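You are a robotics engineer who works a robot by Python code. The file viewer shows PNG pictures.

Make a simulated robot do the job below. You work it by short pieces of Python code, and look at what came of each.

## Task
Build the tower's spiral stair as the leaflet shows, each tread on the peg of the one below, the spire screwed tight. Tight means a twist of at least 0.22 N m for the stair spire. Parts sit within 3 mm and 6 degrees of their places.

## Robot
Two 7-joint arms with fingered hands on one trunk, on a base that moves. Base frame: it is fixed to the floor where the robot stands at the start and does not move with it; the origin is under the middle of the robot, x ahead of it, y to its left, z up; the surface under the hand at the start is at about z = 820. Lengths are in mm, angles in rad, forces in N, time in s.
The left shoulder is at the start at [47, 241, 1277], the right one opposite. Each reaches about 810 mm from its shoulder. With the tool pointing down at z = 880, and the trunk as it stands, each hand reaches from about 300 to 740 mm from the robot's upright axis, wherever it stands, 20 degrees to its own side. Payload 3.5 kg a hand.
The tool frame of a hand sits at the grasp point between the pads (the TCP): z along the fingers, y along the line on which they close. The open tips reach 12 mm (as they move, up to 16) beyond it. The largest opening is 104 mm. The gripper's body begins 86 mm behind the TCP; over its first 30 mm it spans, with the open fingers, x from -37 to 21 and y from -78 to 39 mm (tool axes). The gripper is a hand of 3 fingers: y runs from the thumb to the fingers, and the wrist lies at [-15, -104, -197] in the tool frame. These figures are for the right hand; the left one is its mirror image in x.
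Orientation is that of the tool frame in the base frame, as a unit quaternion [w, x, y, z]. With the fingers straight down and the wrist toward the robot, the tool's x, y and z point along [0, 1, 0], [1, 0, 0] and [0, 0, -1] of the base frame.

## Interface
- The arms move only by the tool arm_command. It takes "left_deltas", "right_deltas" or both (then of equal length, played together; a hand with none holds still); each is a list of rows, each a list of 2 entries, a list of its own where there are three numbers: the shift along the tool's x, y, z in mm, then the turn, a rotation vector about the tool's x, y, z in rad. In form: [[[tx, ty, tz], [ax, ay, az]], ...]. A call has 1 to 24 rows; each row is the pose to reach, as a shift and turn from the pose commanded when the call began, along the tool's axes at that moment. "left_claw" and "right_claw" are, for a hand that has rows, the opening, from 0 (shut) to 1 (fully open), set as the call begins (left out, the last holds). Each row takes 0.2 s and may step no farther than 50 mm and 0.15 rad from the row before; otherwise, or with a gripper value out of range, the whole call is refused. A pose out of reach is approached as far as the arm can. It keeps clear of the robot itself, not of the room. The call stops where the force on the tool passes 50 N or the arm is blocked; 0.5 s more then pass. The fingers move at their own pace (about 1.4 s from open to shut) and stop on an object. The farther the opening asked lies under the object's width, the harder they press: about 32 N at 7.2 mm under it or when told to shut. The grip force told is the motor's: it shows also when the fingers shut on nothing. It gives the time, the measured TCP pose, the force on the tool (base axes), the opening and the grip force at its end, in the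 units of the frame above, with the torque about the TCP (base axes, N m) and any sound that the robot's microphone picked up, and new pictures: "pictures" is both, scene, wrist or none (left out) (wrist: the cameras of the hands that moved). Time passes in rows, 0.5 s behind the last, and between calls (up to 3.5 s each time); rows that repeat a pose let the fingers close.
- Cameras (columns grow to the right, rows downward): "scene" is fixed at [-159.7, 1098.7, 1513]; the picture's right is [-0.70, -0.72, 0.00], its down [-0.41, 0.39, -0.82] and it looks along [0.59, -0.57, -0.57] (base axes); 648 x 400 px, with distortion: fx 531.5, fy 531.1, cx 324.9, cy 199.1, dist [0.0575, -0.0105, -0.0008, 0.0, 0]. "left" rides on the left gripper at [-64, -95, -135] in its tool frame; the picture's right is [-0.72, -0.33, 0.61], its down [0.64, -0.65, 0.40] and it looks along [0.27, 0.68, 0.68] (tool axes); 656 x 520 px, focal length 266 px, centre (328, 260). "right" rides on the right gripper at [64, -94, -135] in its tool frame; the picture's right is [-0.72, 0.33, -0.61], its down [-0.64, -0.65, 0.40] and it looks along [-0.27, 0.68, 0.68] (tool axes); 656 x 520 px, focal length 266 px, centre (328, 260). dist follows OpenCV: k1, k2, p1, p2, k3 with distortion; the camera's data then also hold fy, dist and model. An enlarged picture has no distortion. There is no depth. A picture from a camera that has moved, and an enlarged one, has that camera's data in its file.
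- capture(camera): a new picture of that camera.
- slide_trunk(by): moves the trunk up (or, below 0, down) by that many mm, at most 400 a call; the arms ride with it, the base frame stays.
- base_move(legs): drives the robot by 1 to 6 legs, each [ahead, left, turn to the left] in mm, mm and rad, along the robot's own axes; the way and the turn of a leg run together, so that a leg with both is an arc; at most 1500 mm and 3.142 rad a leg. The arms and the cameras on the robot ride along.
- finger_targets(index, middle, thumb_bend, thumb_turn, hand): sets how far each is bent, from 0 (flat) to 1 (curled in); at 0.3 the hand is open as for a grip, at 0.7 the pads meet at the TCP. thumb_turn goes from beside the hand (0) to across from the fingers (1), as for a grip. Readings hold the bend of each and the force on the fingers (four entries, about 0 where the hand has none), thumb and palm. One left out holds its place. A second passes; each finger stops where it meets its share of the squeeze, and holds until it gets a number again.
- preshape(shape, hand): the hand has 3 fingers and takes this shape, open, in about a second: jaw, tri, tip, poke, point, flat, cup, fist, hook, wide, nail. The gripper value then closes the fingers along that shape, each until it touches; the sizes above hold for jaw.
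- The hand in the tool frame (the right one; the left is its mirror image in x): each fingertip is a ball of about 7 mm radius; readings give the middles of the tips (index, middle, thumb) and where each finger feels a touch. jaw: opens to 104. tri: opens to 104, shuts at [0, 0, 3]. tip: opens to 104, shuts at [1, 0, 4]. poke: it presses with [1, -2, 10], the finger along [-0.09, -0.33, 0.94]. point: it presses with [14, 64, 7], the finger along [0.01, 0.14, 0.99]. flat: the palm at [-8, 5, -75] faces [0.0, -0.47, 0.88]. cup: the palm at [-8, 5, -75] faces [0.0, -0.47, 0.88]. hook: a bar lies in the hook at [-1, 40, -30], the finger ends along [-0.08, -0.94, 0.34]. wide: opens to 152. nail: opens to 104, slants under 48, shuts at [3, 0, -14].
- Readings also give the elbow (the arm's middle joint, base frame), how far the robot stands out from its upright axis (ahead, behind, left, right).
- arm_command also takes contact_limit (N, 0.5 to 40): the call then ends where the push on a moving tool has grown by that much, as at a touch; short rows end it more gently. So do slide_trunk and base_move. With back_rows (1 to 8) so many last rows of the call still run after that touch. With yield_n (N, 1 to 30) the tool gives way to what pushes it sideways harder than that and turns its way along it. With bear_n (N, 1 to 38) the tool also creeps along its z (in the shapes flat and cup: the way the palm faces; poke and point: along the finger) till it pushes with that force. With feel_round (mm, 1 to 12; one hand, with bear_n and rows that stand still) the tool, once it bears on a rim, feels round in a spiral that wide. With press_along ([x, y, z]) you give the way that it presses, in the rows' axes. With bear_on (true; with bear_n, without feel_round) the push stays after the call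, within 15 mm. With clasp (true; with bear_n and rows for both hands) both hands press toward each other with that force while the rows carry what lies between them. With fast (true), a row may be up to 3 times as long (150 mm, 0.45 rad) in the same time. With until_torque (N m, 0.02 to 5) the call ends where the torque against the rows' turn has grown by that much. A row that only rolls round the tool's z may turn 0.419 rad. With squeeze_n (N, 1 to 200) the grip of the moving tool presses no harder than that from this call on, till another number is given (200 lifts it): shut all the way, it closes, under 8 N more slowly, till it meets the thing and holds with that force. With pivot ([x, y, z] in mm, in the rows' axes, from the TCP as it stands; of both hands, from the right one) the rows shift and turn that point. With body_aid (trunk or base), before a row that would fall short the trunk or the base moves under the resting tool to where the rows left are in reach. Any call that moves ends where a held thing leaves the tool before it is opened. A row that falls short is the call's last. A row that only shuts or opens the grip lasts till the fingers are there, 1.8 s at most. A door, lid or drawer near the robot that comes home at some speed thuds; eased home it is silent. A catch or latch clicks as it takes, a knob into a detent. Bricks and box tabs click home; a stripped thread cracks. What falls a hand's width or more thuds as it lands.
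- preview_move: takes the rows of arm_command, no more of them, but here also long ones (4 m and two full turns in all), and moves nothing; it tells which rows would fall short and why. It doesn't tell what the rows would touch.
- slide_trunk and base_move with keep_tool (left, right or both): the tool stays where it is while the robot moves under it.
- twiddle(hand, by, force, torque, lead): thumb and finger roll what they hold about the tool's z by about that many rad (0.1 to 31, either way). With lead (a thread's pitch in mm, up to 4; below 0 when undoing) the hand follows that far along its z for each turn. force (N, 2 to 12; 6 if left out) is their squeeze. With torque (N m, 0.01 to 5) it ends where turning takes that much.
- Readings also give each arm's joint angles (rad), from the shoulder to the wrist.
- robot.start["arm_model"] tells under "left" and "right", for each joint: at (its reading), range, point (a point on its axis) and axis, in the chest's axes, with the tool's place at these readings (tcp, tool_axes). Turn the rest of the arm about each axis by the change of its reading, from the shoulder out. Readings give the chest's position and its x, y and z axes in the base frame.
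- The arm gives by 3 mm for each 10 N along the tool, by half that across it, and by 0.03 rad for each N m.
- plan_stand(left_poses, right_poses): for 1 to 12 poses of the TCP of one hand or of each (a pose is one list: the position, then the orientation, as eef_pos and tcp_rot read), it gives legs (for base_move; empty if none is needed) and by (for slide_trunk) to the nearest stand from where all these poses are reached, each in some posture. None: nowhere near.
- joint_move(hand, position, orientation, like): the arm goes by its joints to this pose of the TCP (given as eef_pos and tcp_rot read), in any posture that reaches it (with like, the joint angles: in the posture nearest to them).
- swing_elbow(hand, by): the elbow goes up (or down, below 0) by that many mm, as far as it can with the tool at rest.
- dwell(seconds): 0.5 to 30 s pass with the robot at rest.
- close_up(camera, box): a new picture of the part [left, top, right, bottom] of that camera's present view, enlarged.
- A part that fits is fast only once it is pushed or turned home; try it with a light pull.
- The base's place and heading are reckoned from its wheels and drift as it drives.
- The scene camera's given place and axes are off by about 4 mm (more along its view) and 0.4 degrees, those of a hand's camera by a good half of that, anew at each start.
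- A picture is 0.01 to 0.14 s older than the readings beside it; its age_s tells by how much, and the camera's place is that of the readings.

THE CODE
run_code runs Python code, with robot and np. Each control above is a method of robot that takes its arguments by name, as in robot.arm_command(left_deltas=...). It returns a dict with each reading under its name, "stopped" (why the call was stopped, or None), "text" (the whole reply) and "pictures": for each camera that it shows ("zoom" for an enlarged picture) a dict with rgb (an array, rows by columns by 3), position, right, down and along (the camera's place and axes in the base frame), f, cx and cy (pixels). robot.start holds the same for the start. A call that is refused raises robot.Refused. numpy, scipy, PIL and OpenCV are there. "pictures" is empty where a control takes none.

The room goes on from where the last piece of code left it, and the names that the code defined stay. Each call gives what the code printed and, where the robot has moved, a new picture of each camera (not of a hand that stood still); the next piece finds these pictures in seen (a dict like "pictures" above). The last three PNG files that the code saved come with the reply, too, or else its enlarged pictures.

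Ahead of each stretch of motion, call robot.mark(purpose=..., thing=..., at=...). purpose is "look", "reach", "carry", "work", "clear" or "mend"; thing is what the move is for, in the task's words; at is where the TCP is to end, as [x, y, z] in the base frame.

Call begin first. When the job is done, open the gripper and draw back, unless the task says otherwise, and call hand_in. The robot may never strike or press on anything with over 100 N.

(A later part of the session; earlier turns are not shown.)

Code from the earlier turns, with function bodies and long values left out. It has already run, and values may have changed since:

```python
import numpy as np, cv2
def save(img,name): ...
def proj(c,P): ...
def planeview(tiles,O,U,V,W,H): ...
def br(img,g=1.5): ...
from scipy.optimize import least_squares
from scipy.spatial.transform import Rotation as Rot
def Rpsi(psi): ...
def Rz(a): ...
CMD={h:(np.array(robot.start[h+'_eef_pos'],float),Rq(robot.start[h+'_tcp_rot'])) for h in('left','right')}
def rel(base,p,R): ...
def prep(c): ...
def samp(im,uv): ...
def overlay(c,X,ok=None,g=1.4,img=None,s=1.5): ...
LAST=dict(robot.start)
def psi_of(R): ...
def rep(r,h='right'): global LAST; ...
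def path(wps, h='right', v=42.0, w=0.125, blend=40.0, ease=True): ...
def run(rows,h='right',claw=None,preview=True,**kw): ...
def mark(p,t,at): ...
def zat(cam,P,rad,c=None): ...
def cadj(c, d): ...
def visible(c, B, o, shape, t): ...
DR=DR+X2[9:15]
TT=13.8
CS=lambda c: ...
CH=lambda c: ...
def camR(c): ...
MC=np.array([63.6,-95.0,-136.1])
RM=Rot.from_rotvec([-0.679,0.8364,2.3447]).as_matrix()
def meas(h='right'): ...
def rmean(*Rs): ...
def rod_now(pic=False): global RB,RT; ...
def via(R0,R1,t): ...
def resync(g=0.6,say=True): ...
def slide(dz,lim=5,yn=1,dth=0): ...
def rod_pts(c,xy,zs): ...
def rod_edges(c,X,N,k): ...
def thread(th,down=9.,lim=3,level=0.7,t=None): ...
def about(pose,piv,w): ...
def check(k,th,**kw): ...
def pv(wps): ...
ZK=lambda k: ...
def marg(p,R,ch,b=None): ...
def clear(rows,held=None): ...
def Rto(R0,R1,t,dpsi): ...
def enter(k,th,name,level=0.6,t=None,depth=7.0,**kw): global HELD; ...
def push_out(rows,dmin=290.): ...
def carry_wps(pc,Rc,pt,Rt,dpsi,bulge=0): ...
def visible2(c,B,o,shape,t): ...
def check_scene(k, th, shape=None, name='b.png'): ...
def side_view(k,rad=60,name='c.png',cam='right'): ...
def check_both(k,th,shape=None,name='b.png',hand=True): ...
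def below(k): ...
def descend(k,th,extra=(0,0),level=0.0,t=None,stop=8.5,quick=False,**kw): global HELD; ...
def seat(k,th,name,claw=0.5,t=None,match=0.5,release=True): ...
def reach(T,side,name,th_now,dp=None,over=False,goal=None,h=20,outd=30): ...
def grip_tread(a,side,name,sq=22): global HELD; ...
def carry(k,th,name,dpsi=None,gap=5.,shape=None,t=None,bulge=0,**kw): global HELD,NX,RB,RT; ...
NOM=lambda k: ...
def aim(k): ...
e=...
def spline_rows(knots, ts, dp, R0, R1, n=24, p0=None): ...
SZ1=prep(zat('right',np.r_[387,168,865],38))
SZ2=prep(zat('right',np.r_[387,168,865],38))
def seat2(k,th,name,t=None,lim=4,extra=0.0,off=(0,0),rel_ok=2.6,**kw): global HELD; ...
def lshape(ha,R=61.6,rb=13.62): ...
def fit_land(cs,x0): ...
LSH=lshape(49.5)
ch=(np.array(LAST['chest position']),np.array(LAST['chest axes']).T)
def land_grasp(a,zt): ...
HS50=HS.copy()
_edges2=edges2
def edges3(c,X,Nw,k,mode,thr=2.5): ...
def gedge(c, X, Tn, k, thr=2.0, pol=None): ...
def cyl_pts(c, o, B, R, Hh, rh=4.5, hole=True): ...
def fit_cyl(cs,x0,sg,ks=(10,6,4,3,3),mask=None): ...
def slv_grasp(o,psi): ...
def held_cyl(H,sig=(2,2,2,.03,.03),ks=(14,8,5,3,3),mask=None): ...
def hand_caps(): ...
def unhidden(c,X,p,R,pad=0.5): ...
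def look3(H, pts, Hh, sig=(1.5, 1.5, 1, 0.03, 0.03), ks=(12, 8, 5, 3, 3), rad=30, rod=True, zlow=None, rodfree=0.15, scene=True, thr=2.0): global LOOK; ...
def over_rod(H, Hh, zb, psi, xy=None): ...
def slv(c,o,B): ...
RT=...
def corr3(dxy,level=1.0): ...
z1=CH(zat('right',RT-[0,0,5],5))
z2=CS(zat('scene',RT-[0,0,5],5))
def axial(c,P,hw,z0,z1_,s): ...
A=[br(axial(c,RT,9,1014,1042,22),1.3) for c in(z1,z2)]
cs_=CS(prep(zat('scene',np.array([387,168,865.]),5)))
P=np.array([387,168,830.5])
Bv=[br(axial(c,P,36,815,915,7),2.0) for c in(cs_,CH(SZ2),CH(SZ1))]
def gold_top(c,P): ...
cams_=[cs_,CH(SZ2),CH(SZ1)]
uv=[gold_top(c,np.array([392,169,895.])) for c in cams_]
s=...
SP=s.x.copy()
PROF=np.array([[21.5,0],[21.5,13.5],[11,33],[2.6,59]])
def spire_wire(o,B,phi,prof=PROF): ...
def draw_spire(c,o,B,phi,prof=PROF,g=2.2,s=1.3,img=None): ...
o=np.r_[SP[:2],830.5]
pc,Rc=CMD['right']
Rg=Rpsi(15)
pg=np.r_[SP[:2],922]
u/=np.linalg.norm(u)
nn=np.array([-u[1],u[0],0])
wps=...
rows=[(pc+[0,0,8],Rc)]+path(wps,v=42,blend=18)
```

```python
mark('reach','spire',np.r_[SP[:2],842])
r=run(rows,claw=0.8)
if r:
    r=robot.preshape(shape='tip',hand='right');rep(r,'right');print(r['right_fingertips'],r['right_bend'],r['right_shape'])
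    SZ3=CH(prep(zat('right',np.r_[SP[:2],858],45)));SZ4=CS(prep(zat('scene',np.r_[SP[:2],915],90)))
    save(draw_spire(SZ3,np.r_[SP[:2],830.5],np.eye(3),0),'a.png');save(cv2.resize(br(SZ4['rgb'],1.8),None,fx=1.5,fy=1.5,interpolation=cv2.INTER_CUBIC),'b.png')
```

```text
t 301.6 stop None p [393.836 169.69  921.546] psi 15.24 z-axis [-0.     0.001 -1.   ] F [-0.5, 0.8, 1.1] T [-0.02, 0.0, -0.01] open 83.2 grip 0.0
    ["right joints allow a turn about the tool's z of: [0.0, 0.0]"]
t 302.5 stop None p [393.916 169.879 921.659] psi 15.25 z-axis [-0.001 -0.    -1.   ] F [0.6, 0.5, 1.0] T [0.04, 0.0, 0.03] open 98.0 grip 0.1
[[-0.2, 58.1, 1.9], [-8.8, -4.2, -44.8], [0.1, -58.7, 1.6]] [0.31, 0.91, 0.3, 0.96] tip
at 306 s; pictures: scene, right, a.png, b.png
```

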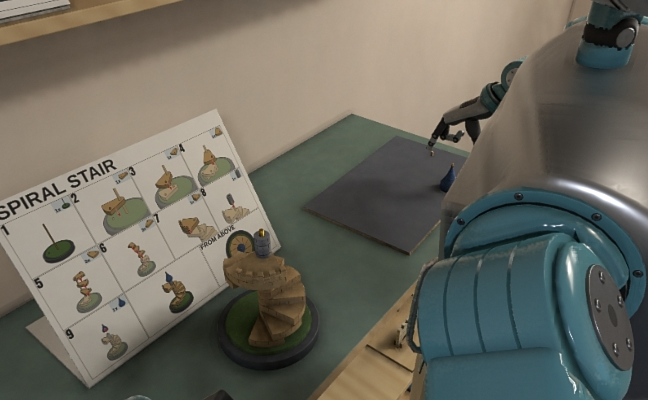

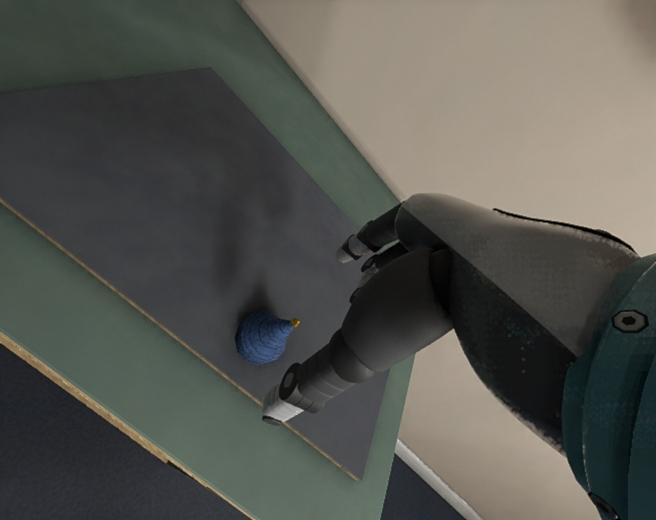

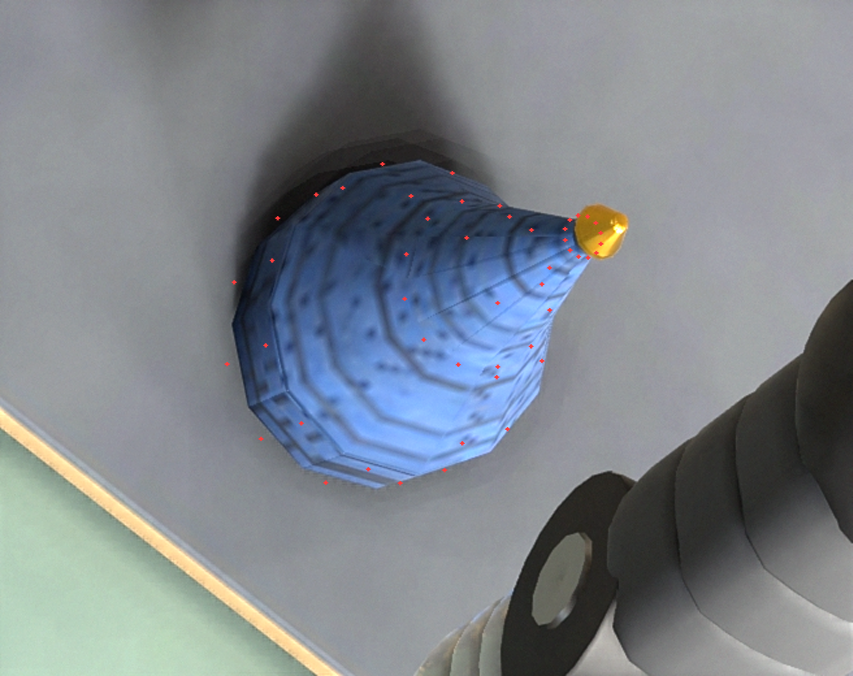

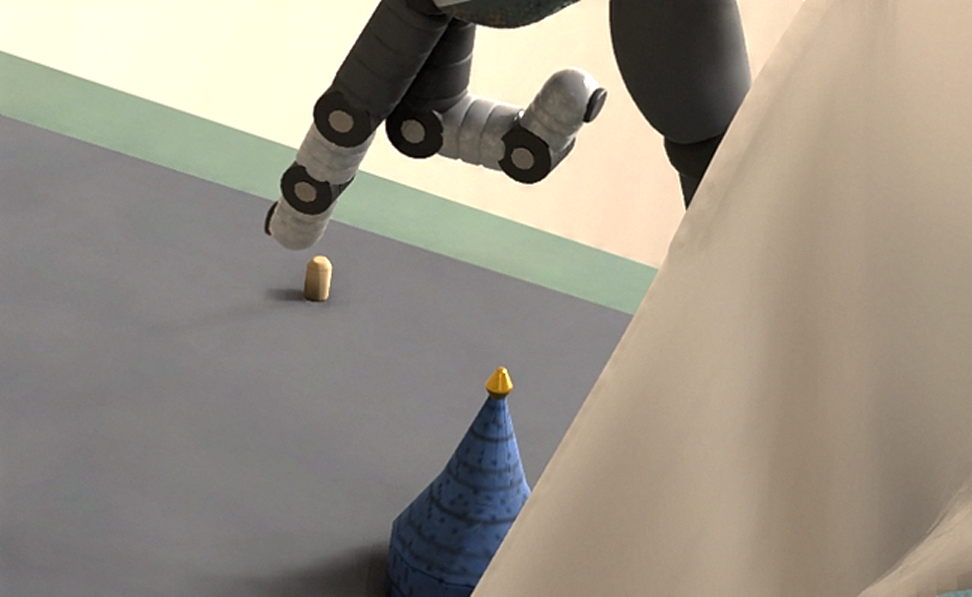

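```python
from scipy.spatial import ConvexHull
def spire_sel(c,o,B,phi,prof):
    # outline of the twelve-sided body in this view: rows of (ring a, corner a, ring b, corner b, t)
    V=np.array(spire_wire(o,B,phi,prof));n=len(prof);F=np.zeros((n+1,12),bool);cp=c['position']
    for i in range(n-1):
        nr=np.cross(np.roll(V[i],-1,0)-V[i],V[i+1]-V[i]);F[i+1]=(nr*(cp-V[i])).sum(1)>0
    F[0]=(cp-o)@B[:,2]<0;F[n]=F[n-1];E=[]
    for i in range(n):
        for j in range(12):
            if F[i,j]!=F[i+1,j]: E.append((i,j,i,(j+1)%12))
            if i<n-1 and F[i+1,j]!=F[i+1,j-1]: E.append((i,j,i+1,j))
    S=[]
    for a,b,c2,d in E:
        m=max(1,int(np.linalg.norm(V[a,b]-V[c2,d])/2.2))
        S+=[(a,b,c2,d,(t+.5)/m*0.84+0.08) for t in range(m)]
    S=np.array(S);X,T=spire_xyz(S,o,B,phi,prof);uv=proj(c,X);keep=np.ones(len(S),bool)
    for i in range(n-1):
        eq=ConvexHull(proj(c,V[i:i+2].reshape(-1,3))).equations;keep&=(uv@eq[:,:2].T+eq[:,2]).max(1)>-0.3
    ft=proj(c,[o+B@[0,0,63.5],o+B@[0,0,63.5]+4.5*c['right']]);keep&=np.linalg.norm(uv-ft[0],axis=1)>np.linalg.norm(ft[1]-ft[0])
    return S[keep]
def spire_xyz(S,o,B,phi,prof):
    V=np.array(spire_wire(o,B,phi,prof));I=S[:,:4].astype(int);A=V[I[:,0],I[:,1]];D=V[I[:,2],I[:,3]]-A
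    return A+D*S[:,4:],D/np.linalg.norm(D,axis=1)[:,None]
def blue_in(c,tg,n):
    def bl(q): r_,b_=samp(c['_c'][...,0],q),samp(c['_c'][...,2],q);return b_>1.35*r_+3
    return bl(tg+4*n)!=bl(tg-4*n)
def bedge(c,X,T,k):
    # edge of the blue body, on a blueness picture
    prep(c)
    if '_b' not in c: im=c['_c'];v=(im[...,2]-im[...,0])/(im[...,2]+im[...,0]+12)*200;c['_b']=dict(_c=np.dstack([v]*3).astype(np.float32),_g=v)
    d=dict(c);d.update(c['_b']);tg,n,ok=gedge(d,X,T,k,thr=2.5)
    if k<=3:
        t2,n2,o2=gedge(c,X,T,k,thr=3);u=o2&(np.abs(((t2-tg)*n).sum(1))<2.5);tg=np.where(u[:,None],t2,tg)
    return tg,n,ok&blue_in(c,tg,n)
cs2=[SZ3,CH(SZ2),cs_];xp=np.array([393.1,168.1,830.5,15,20.8,13.5,11,33,2.4,59,0,0,0,0,0,0]);x=xp.copy()
pr=lambda x:np.array([[x[4],0],[x[4],x[5]],[x[6],x[7]],[x[8],x[9]]]);oo=lambda x,j:x[:3]+(x[7+3*j:10+3*j] if j else 0)
for k in(14,10,6,4,3,3):
    D=[]
    for j,c in enumerate(cs2):
        S=spire_sel(c,oo(x,j),np.eye(3),x[3],pr(x));D.append((S,)+bedge(c,*spire_xyz(S,oo(x,j),np.eye(3),x[3],pr(x)),k))
    f=lambda x:np.concatenate([((proj(c,spire_xyz(d[0],oo(x,j),np.eye(3),x[3],pr(x))[0])-d[1])*d[2]).sum(1)[d[3]] for j,(c,d) in enumerate(zip(cs2,D))]+[(x-xp)/[3,3,.7,10,2,3,2,4,1,.3,1,1,1,1,1,1]])
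    s=least_squares(f,x,loss='soft_l1',f_scale=0.6,x_scale='jac');x=s.x
print(np.round(x,2),'med %.2f'%np.median(np.abs(s.fun)));XSP=x.copy();PROF=pr(x)
ims=[overlay(c,spire_xyz(d[0],oo(x,j),np.eye(3),x[3],pr(x))[0],d[3],g=2.0,s=1.2) for j,(c,d) in enumerate(zip(cs2,D))]
save(np.hstack([ims[0][100:500,170:620],ims[1][220:620,200:650],ims[2][70:470,180:630]]),'a.png')
```

```text
[394.45 167.44 830.11  16.64  21.93  12.96  10.95  31.95   1.53  58.98  -1.07  -0.7    0.17  -0.96  -0.05   0.06] med 0.20
at 306 s; pictures: a.png
```

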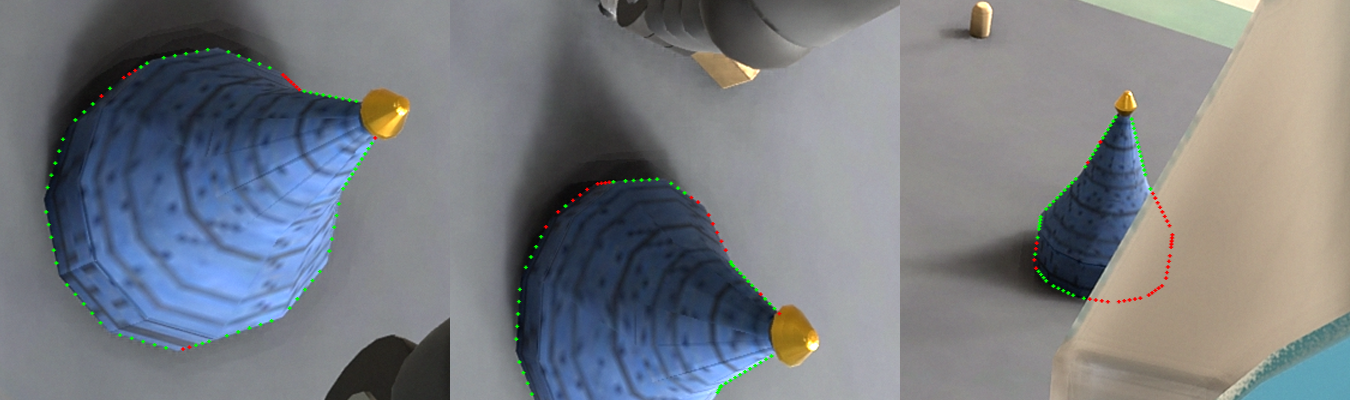

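```python
def spire_pts_factory(phi_tool):
    cache={}
    def pts(c,o,B,fresh=False):
        return None
resync(0.7);pm,Rm=meas();CMD['right']=(0.3*CMD['right'][0]+0.7*pm,CMD['right'][1]);pc,Rc=CMD['right']
Rg=Rpsi(31.6);pg=np.r_[XSP[:2],XSP[2]+44.6]-0.4*Rg[:,0]+0.3*Rg[:,1];mark('reach','spire',pg)
r=run([(pg+[0,0,h],via(Rc,Rg,t)) for h,t in((40,.2),(28,.55),(15,.85),(6,1),(1.5,1),(0,1))],claw=0.33)
print(meas()[0]-pg,r['right_fingertips'])
def look4(H,sig=(1.5,1.5,1,.03,.03,.15),ks=(12,8,5,3,3),rod=True,scene=True,rodfree=0.15,world=False):
    # the spire in the hand: H = (middle of its underside, axes) in the tool frame
    global LOOK
    p,R=meas();cc=p+R@(H[0]+H[1][:,2]*22);zlow=ZK(10)+2
    raw=[prep(zat('right',cc,38)),prep(zat('right',np.r_[RT[:2]+15*e(125),ZK(10)],62)) if rod else None,None,prep(zat('scene',cc-[0,0,8],42))]
    pe=(p+np.array(LAST['right_eef_pos']))/2;xp=np.r_[H[0],np.zeros(13)];xp[6:9]=camR(raw[0]).T@(pe-p);x=xp.copy();sg=np.r_[sig,[.6]*3,[.0025]*3,rodfree,rodfree,.35,.35]
    def un(x):
        cams=[cadj(raw[0],DR+x[6:12]),cadj(raw[1],DR+x[6:12]) if rod else None,None,CS(raw[3])];c0=cadj(raw[0],x[6:12]);Rt=camR(c0)@RM.T;pt=c0['position']-Rt@MC
        return cams,Rt@H[1]@Rot.from_rotvec(x[3:6]).as_matrix(),pt+Rt@x[:3],np.r_[RT[:2]+x[12:14],0],pt,Rt
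    for k in ks:
        cams,B,o,ax,pt,Rt=un(x);D=[]
        for j in((0,3) if scene else (0,)):
            S=spire_sel(cams[j],o,B,0,PROF);X,T=spire_xyz(S,o,B,0,PROF);tg,n,ok=bedge(cams[j],X,T,k);D.append(('t',j,S,None,tg,n,ok&unhid2(cams[j],X,pt,Rt)))
        if rod:
            zs=np.arange(1026.5,min(1032.5,o[2]-1),0.7)
            for j in(1,3):
                if len(zs):
                    X,N=rod_pts(cams[j],ax[:2],zs);tg,n,ok=rod_edges(cams[j],X+ax+3.9*N,N,max(k,4));D.append(('r',j,X,N,tg,n,ok))
                X,T,_=slv(cams[j],np.r_[ax[:2]+x[14:16],SLV_TOP],np.eye(3));X,T=X[38:],T[38:];tg,n,ok=gedge(cams[j],X,T,min(k,6))
                hull=ConvexHull(proj(cams[j],np.concatenate(spire_wire(o,B,0,PROF)))).equations;ok&=(proj(cams[j],X)@hull[:,:2].T+hull[:,2]).max(1)>3
                D.append(('s',j,X-np.r_[ax[:2]+x[14:16],0],None,tg,n,ok&unhid2(cams[j],X,pt,Rt)))
            ob,Bb=below(11)[0];Pm,Nm,md=visible(cams[1],Bb,ob,LSH,TT);X=Pm@Bb.T+ob;tg,n,ok=_edges2(cams[1],X,Nm@Bb.T,min(k,6),md);D.append(('b',1,X,None,tg,n,ok&(md==1)&unhid2(cams[1],X,pt,Rt)))
        def P(d,x,B,o,ax): return spire_xyz(d[2],o,B,0,PROF)[0] if d[0]=='t' else d[2]+ax+3.9*d[3] if d[0]=='r' else d[2]+ax+np.r_[x[14:16],0] if d[0]=='s' else d[2]+np.r_[x[12:14],0]
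        def f(x):
            cams,B,o,ax,_,_=un(x)
            return np.concatenate([dict(t=.7,r=.6,s=.6,b=.25)[d[0]]*((proj(cams[d[1]],P(d,x,B,o,ax))-d[4])*d[5]).sum(1)[d[6]] for d in D]+[1.2*(x-xp)/sg])
        s=least_squares(f,x,loss='soft_l1',f_scale=0.5,x_scale='jac');x=s.x
    cams,B,o,ax,pt,Rt=un(x);ims={}
    for d in D: ims[d[1]]=overlay(cams[d[1]],P(d,x,B,o,ax),d[6],img=ims.get(d[1]),s=1.0,g=1.7)
    save(np.hstack([np.pad(ims[j],((0,522-ims[j].shape[0]),(0,0),(0,0))) for j in(0,3,1) if j in ims]),'a.png')
    C=np.linalg.pinv(s.jac.T@s.jac);bt=lambda u:np.r_[(u[2]-u[3])[:2],u[2][2]];G=(np.array([bt(un(x+1e-4*v)) for v in np.eye(16)])-bt(un(x)))/1e-4
    print('in hand',x[:3],'cam',x[6:9],'rod',x[12:16],'n',[int(d[6].sum()) for d in D],'med %.2f'%np.median(np.abs(s.fun)))
    print('BOTTOM-rod',(o-ax)[:2],'sd',np.sqrt(np.diag(G.T@C@G)),'bottom z %.2f'%o[2],'tilt',np.degrees(B[:2,2]),'phase %.1f'%(np.degrees(np.arctan2(B[1,0],B[0,0]))%30),'axis at tips',(Rt.T@(o+B[:,2]*39-pt)))
    LOOK=dict(cams=cams,B=B,o=o,ob=o,err=(o-ax)[:2],ax=ax,pt=pt,Rt=Rt);return (x[:3],Rt.T@B)
def unhid2(c,X,p,R):
    global hand_caps
    keep=hand_caps
    if LAST['right_shape']=='tip':
        C=keep();C=C[:7]+[(np.array([-9,-4,-45.]),np.array([-10,10,-30.]),9),(np.array([-10,10,-30.]),np.array([-10,37,-38.]),10)];hand_caps=lambda:C
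    try: return unhidden(c,X,p,R,-0.5)
    finally: hand_caps=keep
SLV_TOP=1024.7
p,R=meas();HP=look4((R.T@(XSP[:3]-p),R.T@Rz(np.radians(XSP[3]))),sig=(2,2,2,.003,.003,.02),rod=False,scene=False)
```

```text
cmd err [-0.14   1.428 -0.42 ] [-0.047 -0.031  0.264]
t 308.6 stop None p [392.978 166.757 875.466] psi 31.54 z-axis [-0.001  0.    -1.   ] F [0.6, -0.6, -0.6] T [0.05, 0.0, 0.01] open 35.9 grip 5.4
    ["right joints allow a turn about the tool's z of: [0.175, -2.443]"]
[-1.938 -0.494  0.758] [[1.6, 21.1, 2.6], [-9.2, -3.9, -48.4], [0.9, -23.6, 2.3]]
in hand [ 0.63   0.076 45.234] cam [ 0.372  0.627 -0.061] rod [0. 0. 0. 0.] n [58] med 0.11
BOTTOM-rod [  39.269 -570.239] sd [0.661 0.683 0.639] bottom z 830.25 tilt [-0.014 -0.065] phase 16.8 axis at tips [0.636 0.016 6.234]
at 309 s; pictures: scene, right, a.png
```

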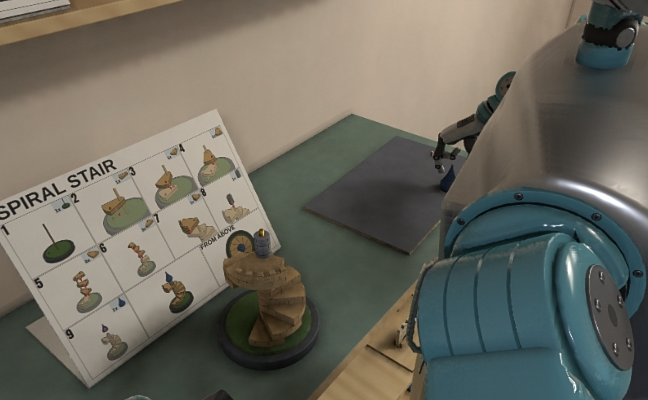

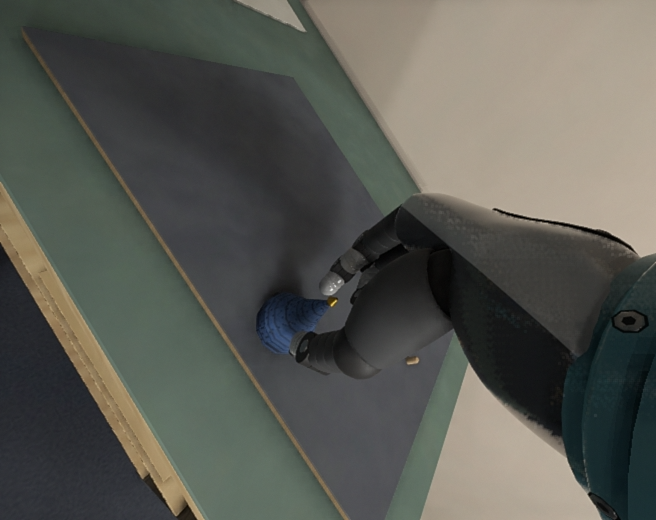

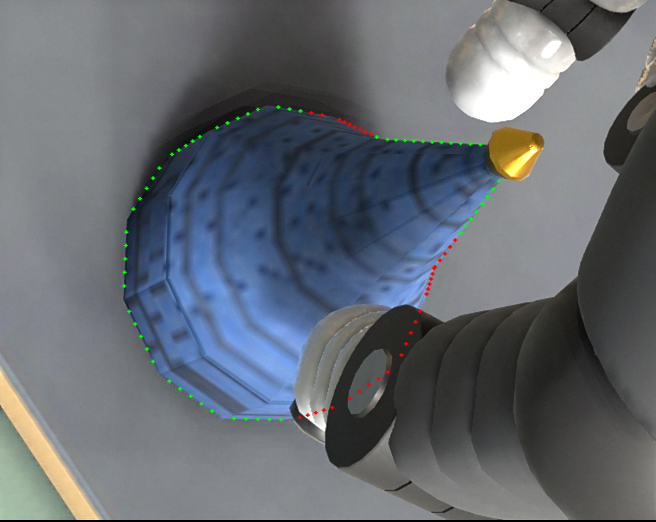

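```python
pc,Rc=CMD['right'];p1=pc-[0,0,1.0]
r=run([(p1,Rc)]*6,claw=0,squeeze_n=8);print(r['right_finger forces'],r['right_fingertips'],r['right_touch'])
HP=look4((HP[0]-[0,0,1.0],HP[1]),sig=(2,2,.5,.02,.02,.1),rod=False,scene=False)
```

```text
t 311.0 stop None p [394.568 166.201 874.179] psi 31.50 z-axis [-0.002 -0.    -1.   ] F [0.5, -0.1, 0.4] T [-0.02, 0.01, -0.03] open 14.6 grip 3.6
    ["right joints allow a turn about the tool's z of: [0.175, -2.443]"]
[2.8, 0.0, 0.0, 0.0, 3.2, 0.0] [[1.0, 11.8, 4.2], [-9.0, -2.1, -56.3], [0.5, -16.8, 3.2]] [[0.3, 7.2, 6.7], None, [1.2, -11.1, 4.3]]
in hand [-0.318  0.744 44.447] cam [-0.074  0.309 -0.854] rod [0. 0. 0. 0.] n [21] med 0.26
BOTTOM-rod [  41.096 -570.901] sd [0.703 0.702 0.884] bottom z 830.14 tilt [-2.796  0.058] phase 15.9 axis at tips [ 0.747 -0.923  5.497]
at 311 s; pictures: scene, right, a.png
```

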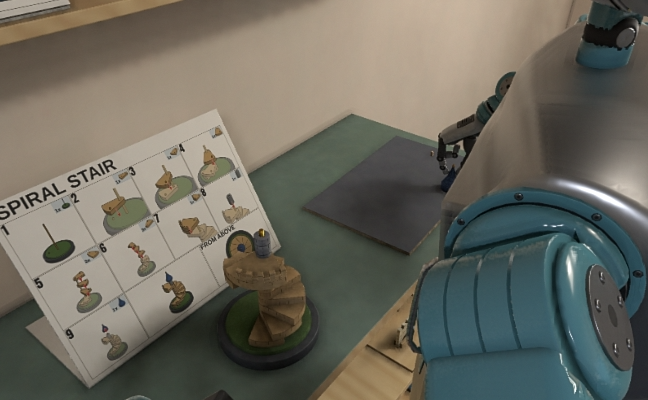

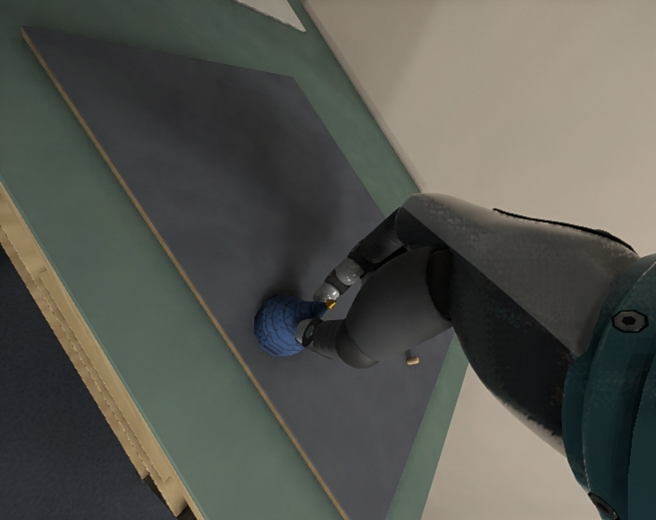

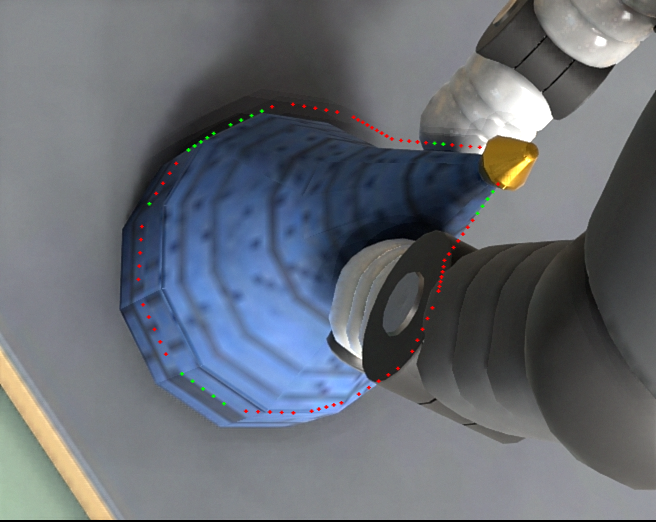

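```python
p,R=meas();H0_=(np.array([0.8,-2.2,44.1]),R.T@Rz(np.radians(16.7)))
HP=look4(H0_,sig=(2,2,.5,.02,.02,.1),rod=False,scene=False,ks=(16,10,6,4,3))
mark('carry','spire',RT+[0,0,40]);pc,Rc=CMD['right']
r=run([(pc+[0,0,h],Rc) for h in(0,0,3,10)]);print(r['right_finger forces'],r['right_fingertips'],r['right_touch'])
HP=look4(HP,sig=(2,2,2,.04,.04,.1),rod=False,scene=True,ks=(16,10,6,4,3))
```

```text
in hand [ 1.363 -2.672 44.445] cam [-0.074  0.309 -0.854] rod [0. 0. 0. 0.] n [53] med 0.10
BOTTOM-rod [  37.304 -571.252] sd [0.665 0.68  0.715] bottom z 830.15 tilt [-0.149 -0.052] phase 17.6 axis at tips [ 1.423 -2.842  5.445]
t 312.3 stop None p [394.235 166.069 883.55 ] psi 31.47 z-axis [-0.002  0.001 -1.   ] F [0.0, 0.3, 0.3] T [0.01, 0.02, 0.01] open 12.0 grip 4.1
    ["right joints allow a turn about the tool's z of: [0.175, -2.443]"]
[0.4, 0.1, 0.0, 0.0, 0.2, 0.0] [[1.1, 8.7, 2.4], [-8.4, -2.5, -55.2], [0.0, -13.0, 2.6]] [[3.4, 1.8, 6.1], None, None]
in hand [ 4.205 -2.635 53.863] cam [ 0.785 -0.299  0.431] rod [0. 0. 0. 0.] n [52, 39] med 0.15
BOTTOM-rod [  37.163 -568.43 ] sd [0.463 0.69  0.496] bottom z 830.03 tilt [ 0.128 -0.269] phase 16.9 axis at tips [ 4.087 -2.692 14.863]
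at 312 s; pictures: scene, right, a.png
```

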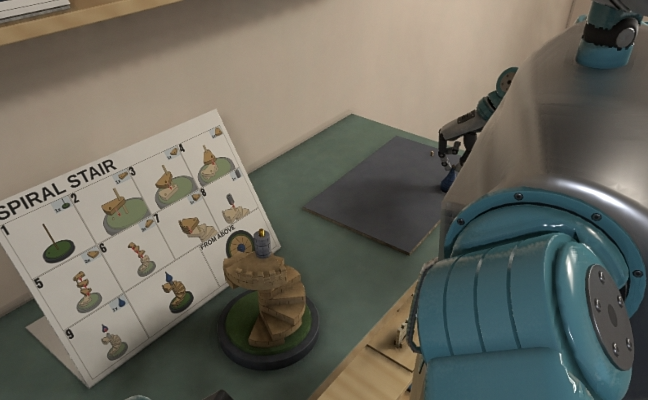

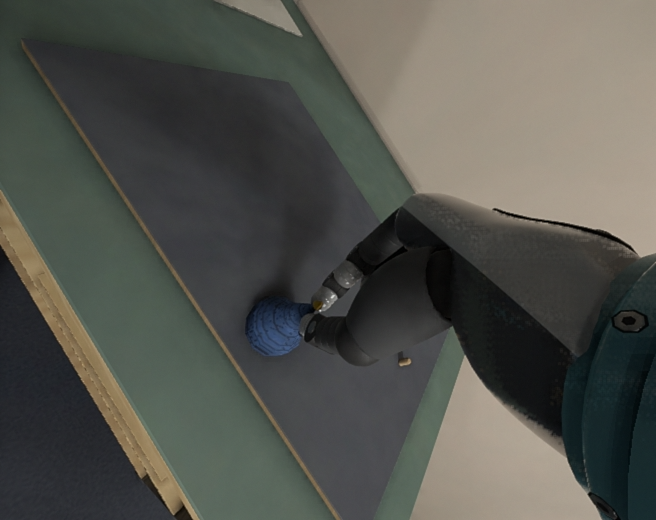

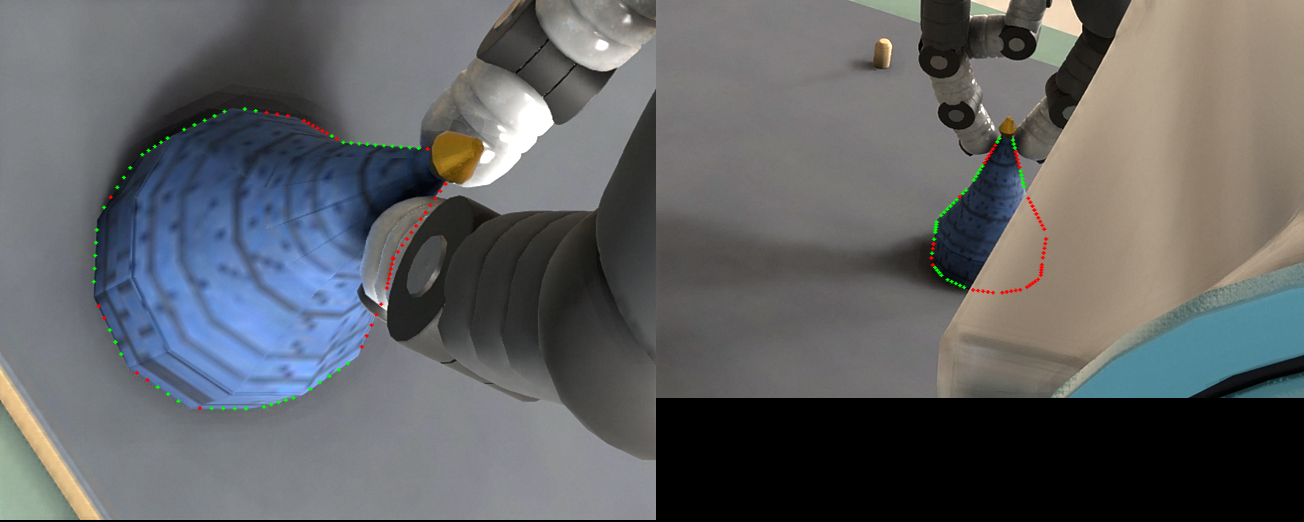

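```python
o_sp=LOOK['o'].copy();phi=16.9;mark('mend','spire',np.r_[o_sp[:2],841.5])
pc,Rc=CMD['right']
r=run([(pc+[0,0,0],Rc),(pc+[0,0,3],Rc),(pc+[0,0,14],Rc)],claw=0.6)
r=robot.preshape(shape='jaw',hand='right');rep(r,'right');print(r['right_fingertips'],r['right_shape'])
p,R=meas();HP=look4((R.T@(o_sp-p),R.T@Rz(np.radians(phi))),sig=(2,2,2,.003,.003,.1),rod=False,scene=True,ks=(16,10,6,4,3))
```

```text
t 314.2 stop None p [394.92  165.908 897.497] psi 31.46 z-axis [-0.    -0.001 -1.   ] F [0.4, 0.3, -0.2] T [0.02, 0.02, 0.0] open 62.7 grip 0.1
    ["right joints allow a turn about the tool's z of: [0.175, -2.443]"]
t 315.1 stop None p [395.085 165.937 897.566] psi 31.48 z-axis [-0.    -0.001 -1.   ] F [0.1, 0.0, -0.4] T [0.02, -0.01, 0.01] open 97.9 grip 0.1
[[6.3, 58.7, 2.6], [-11.0, 54.3, 4.4], [-0.1, -59.9, 2.2]] jaw
in hand [ 4.422 -3.163 68.643] cam [ 0.532 -0.421  0.038] rod [0. 0. 0. 0.] n [85, 49] med 0.14
BOTTOM-rod [  37.148 -568.745] sd [0.459 0.737 0.535] bottom z 829.44 tilt [-0.003  0.019] phase 17.7 axis at tips [ 4.396 -3.179 29.643]
at 315 s; pictures: scene, right, a.png
```

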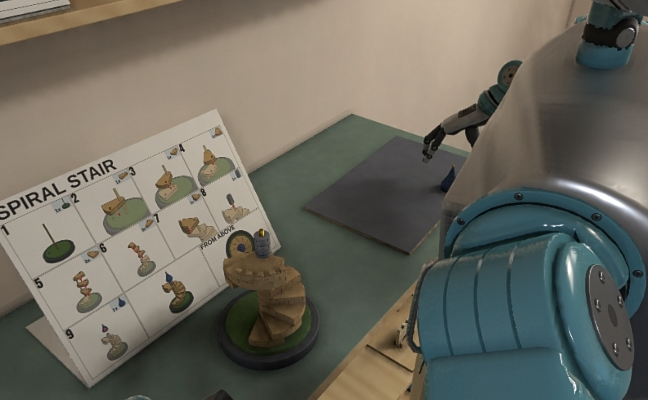

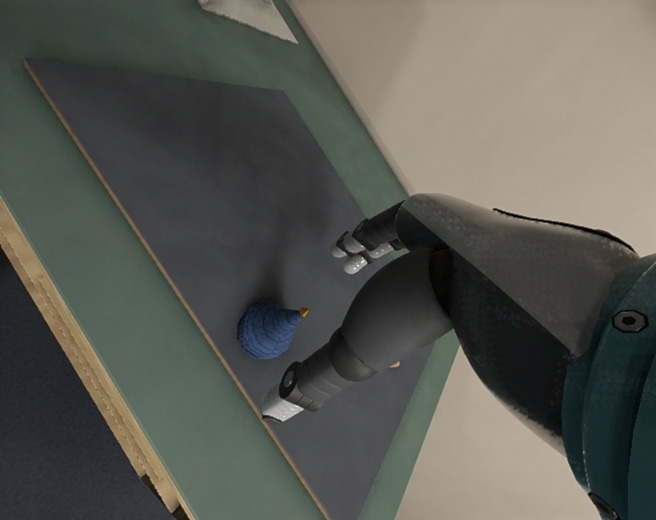

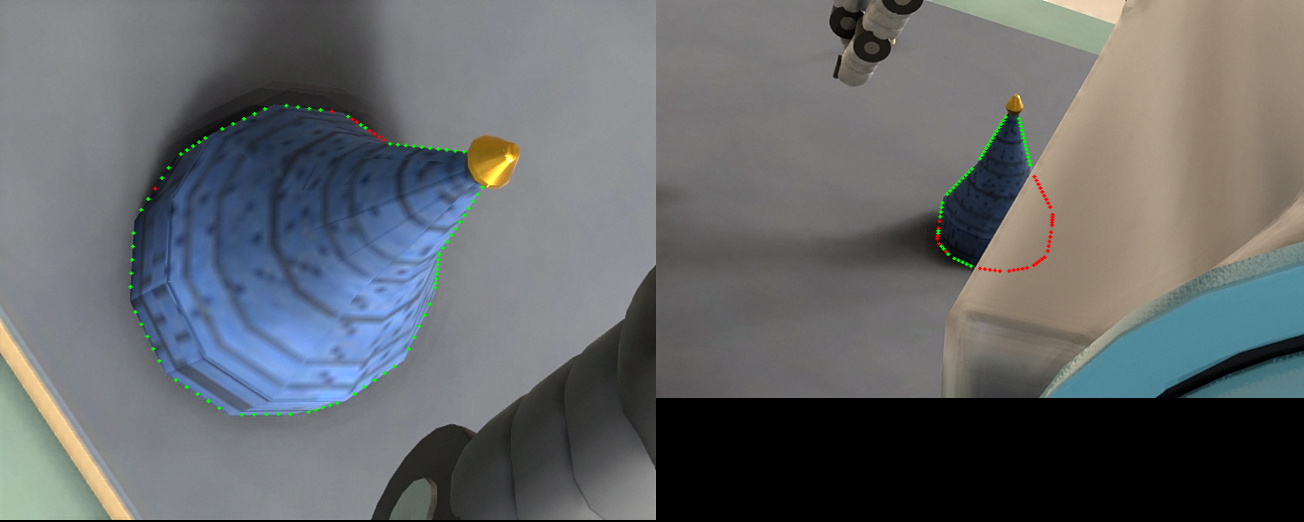

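```python
CMD['right']=(LOOK['pt'],LOOK['Rt']);o_sp=LOOK['o'].copy();Rg=Rpsi(32.5);pg=o_sp+[0,0,10.3]+1.2*Rg[:,0]+0.3*Rg[:,1];mark('reach','spire',pg)
r=run([(pg+[0,0,h],Rg) for h in(48,32,17,8)],claw=0.64)
p,R=meas();HP=look4((R.T@(o_sp-p),R.T@Rz(np.radians(17.5))),sig=(2,2,2,.003,.003,.05),rod=False,scene=False,ks=(12,8,5,3))
CMD['right']=(LOOK['pt'],LOOK['Rt']);o_sp=LOOK['o'].copy();pg=o_sp+[0,0,10.3]+1.2*Rg[:,0]+0.3*Rg[:,1]
r=run([(pg+[0,0,h],Rg) for h in(4,1.5,0.3,-0.4)],contact_limit=3);print(r['right_finger forces'])
if r['stopped']: CMD['right']=(np.r_[pg[:2],meas()[0][2]],Rg)
r=run([CMD['right']]*8,claw=0,squeeze_n=18);print(r['right_finger forces'],r['right_fingertips'],r['right_touch'])
p,R=meas();HP=look4((np.array([-1.2,-0.3,10.0]),R.T@Rz(np.radians(17.5))),sig=(2,2,1,.02,.02,.1),rod=False,scene=False,ks=(16,10,6,4,3))
```

```text
t 316.4 stop None p [388.938 169.019 847.609] psi 32.40 z-axis [-0.003 -0.001 -1.   ] F [-0.5, -1.0, -0.1] T [0.0, -0.03, -0.02] open 67.2 grip 0.1
    ["right joints allow a turn about the tool's z of: [0.175, 0.0]"]
in hand [-1.849  0.665 18.296] cam [ 0.609  0.382 -0.406] rod [0. 0. 0. 0.] n [50] med 0.09
BOTTOM-rod [  37.02  -569.736] sd [0.694 0.658 0.754] bottom z 829.81 tilt [-0.004  0.003] phase 17.8 axis at tips [ -1.835   0.552 -20.704]
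t 317.4 stop None p [391.61  167.756 839.928] psi 32.39 z-axis [ 0.004  0.004 -1.   ] F [0.5, -0.3, -0.1] T [0.0, -0.02, -0.03] open 66.2 grip 0.0
    ["right joints allow a turn about the tool's z of: [0.524, -0.175]"]
[0.0, 0.0, 0.0, 0.0, 0.0, 0.0]
t 320.2 stop None p [391.669 168.729 839.728] psi 32.43 z-axis [ 0.006  0.006 -1.   ] F [0.0, 0.8, 0.6] T [0.01, 0.0, 0.0] open 35.0 grip 12.7
    ["right joints allow a turn about the tool's z of: [0.524, -0.175]"]
[8.5, 3.8, 0.0, 0.0, 11.7, 0.1] [[5.3, 23.6, 4.1], [-10.7, 22.3, 4.3], [0.0, -26.7, 2.9]] [[5.0, 20.0, 4.5], [-8.3, 17.0, 2.9], [1.7, -22.7, 2.4]]
in hand [-0.142 -0.976  9.592] cam [-0.268  0.142 -0.385] rod [0. 0. 0. 0.] n [41] med 0.10
BOTTOM-rod [  37.044 -568.791] sd [0.958 0.657 1.046] bottom z 830.16 tilt [-0.49   0.284] phase 16.0 axis at tips [  0.251  -0.824 -29.406]
at 320 s; pictures: scene, right, a.png
```

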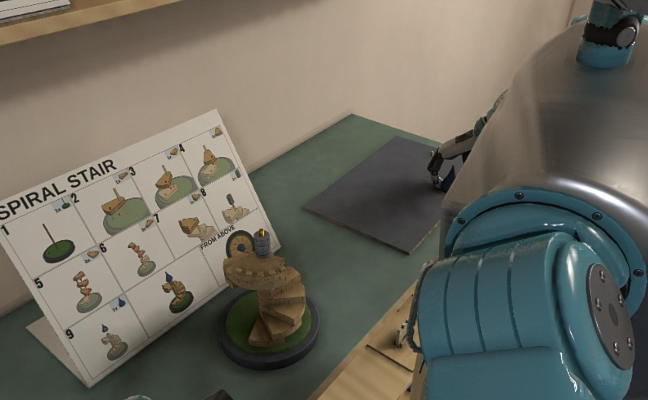

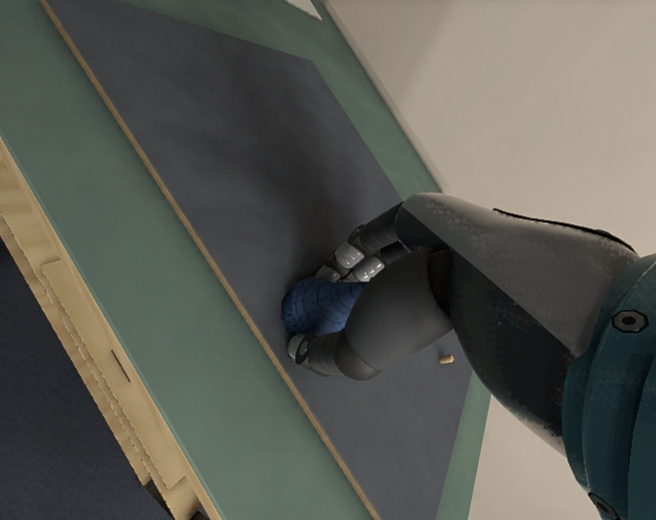

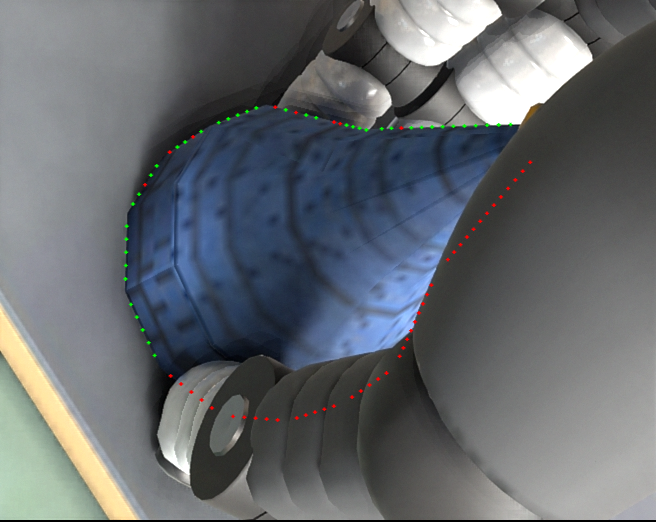

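```python
P=rod_now()
if np.linalg.norm(P-RT)<0.5: RT=(RT+P)/2
HP=(np.array([-0.4,-0.8,9.8]),meas()[1].T@Rz(np.radians(17)))
def over_rod2(H,zb,psi):
    R0=Rpsi(psi);R=Rot.from_rotvec(np.cross(R0@H[1][:,2],[0,0,1.])).as_matrix()@R0;return np.r_[RT[:2],zb]-R@H[0],R
resync(0.4);pc,Rc=CMD['right'];pt,Rt=over_rod2(HP,RT[2]+7,185);dp=185-psi_of(Rc);u=(pt-pc)*[1,1,0];u/=np.linalg.norm(u);nn=np.array([u[1],-u[0],0])
st=np.r_[0,0,3,7,[8.3]*16,6,3,1,0];ts=np.cumsum(st)/st.sum()
rows=spline_rows({1:pc+[0,0,5],2:pc+[0,0,20],3:pc+[0,0,42]+6*u,12:np.r_[((pc+pt)/2+35*nn)[:2],990],19:pt-75*u+10*nn+[0,0,22],22:pt-5*u+[0,0,18],23:pt+[0,0,7],24:pt},ts,dp,Rc,Rt)
HS=HS50.copy();SPI=np.array([0,0.]);clear(rows)
print(max(Rot.from_matrix(a[1].T@b[1]).magnitude() for a,b in zip(rows[:-1],rows[1:])),max(np.linalg.norm(a[0]-b[0]) for a,b in zip(rows[:-1],rows[1:])))
print([int(np.linalg.norm(p+R@[-15,-104,-197]-np.array([73,412,1278.]))) for p,R in rows]);print([float(marg(p,R,ch,0)[0]) for p,R in rows])
print(robot.preview_move(right_deltas=[rel(CMD['right'],*a) for a in rows[1::2]+[(pt-[0,0,10],Rt)]+[(pt-[0,0,10],Rz(np.radians(-a))@Rt) for a in(50,100,150,200)]])['text'])
```

```text
rod tip [ 353.545  736.763 1034.957] moved [ 0.092 -0.103] err 0.090
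   cmd err [1.102 0.361 0.058] [ 0.335 -0.346 -0.105]
rod [524 524 516 497 470 437 400 361 321 283 247 214 184 156 132 111  92  73  56  42  35  35  28  25] leaflet 186 spire 295
low [ 829  837  853  874  889  903  915  927  937  948  959  970  982  996 1011 1027 1041 1052 1060 1062 1060 1058 1047 1040]
0.14461807413626918 39.974439869633486
[458, 450, 440, 436, 429, 420, 410, 401, 394, 391, 391, 396, 401, 407, 414, 423, 436, 450, 467, 486, 503, 514, 519, 519]
[0.77, 0.75, 0.73, 0.69, 0.67, 0.65, 0.66, 0.69, 0.66, 0.65, 0.65, 0.67, 0.7, 0.72, 0.71, 0.66, 0.61, 0.55, 0.51, 0.46, 0.43, 0.4, 0.41, 0.42]
every row is in reach
right fingertips at the last pose, as now bent (base frame): [[376.0, 736.0, 1038.0], [370.0, 720.0, 1038.0], [325.0, 744.0, 1038.0]]
at 320 s; pictures: scene, 1603_zoom.png
```

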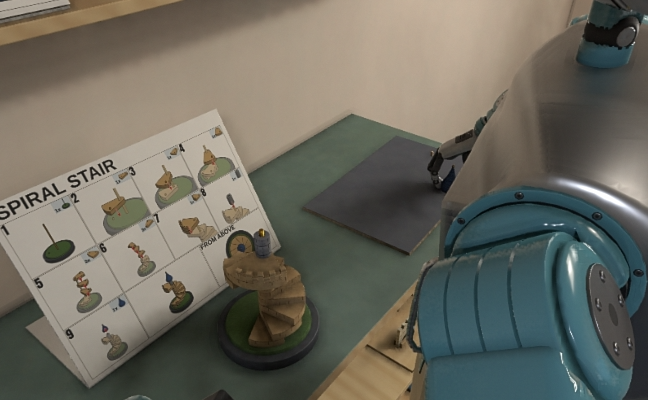

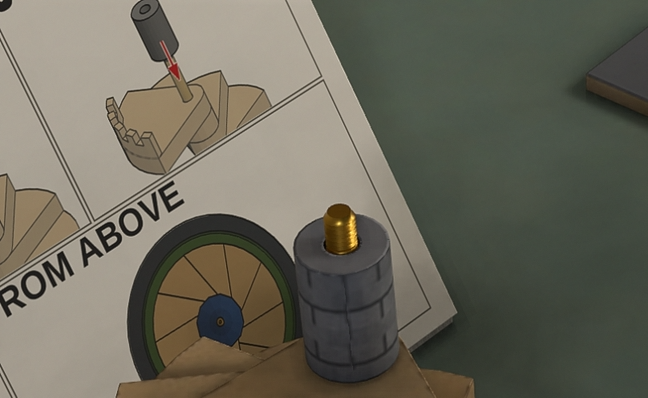

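```python
c=CS(prep(zat('scene',np.r_[RT[:2],1008],5)));x=np.r_[RT[:2],1024.7];xp=x.copy()
for k in(6,4,3):
    X,T,_=slv(c,x,np.eye(3));tg,n,ok=gedge(c,X,T,k);ok[18:38]=False;ok[6:12]=False
    x=least_squares(lambda x:np.r_[((proj(c,slv(c,x,np.eye(3))[0])-tg)*n).sum(1)[ok],(x-xp)/[.3,.3,2]],x,loss='soft_l1',f_scale=.5).x
print('sleeve top',x-np.r_[RT[:2],0]);SLV_TOP=x[2]
REF0=prep(zat('scene',np.r_[RT[:2],900],110))
mark('carry','spire',pt-[0,0,12]);r=run(rows)
if r: print(r['right_finger forces'],r['right_joint angles']);HP=look4(HP,ks=(18,12,8,5,3,3))
```

```text
sleeve top [  -0.121   -0.018 1025.019]
t 325.4 stop None p [ 351.542  736.206 1052.26 ] psi -175.11 z-axis [-0.005  0.001 -1.   ] F [0.0, -0.3, 0.0] T [-0.04, 0.01, 0.02] open 33.6 grip 12.5
    ["right joints allow a turn about the tool's z of: [1.571, -1.396]"]
[9.2, 3.9, 0.0, 0.1, 12.1, 0.0] [1.62, 0.143, -1.628, 1.152, 2.192, -1.702, -1.864]
in hand [-0.091 -1.163  9.787] cam [-0.725  0.048 -0.283] rod [-0.052 -0.028  1.148 -0.817] n [47, 48, 0, 40, 0, 27, 38] med 0.15
BOTTOM-rod [-0.029 -1.211] sd [0.343 0.28  0.328] bottom z 1041.89 tilt [-0.269 -0.096] phase 18.2 axis at tips [ -0.022  -0.856 -29.211]
at 325 s; pictures: scene, right, a.png
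```

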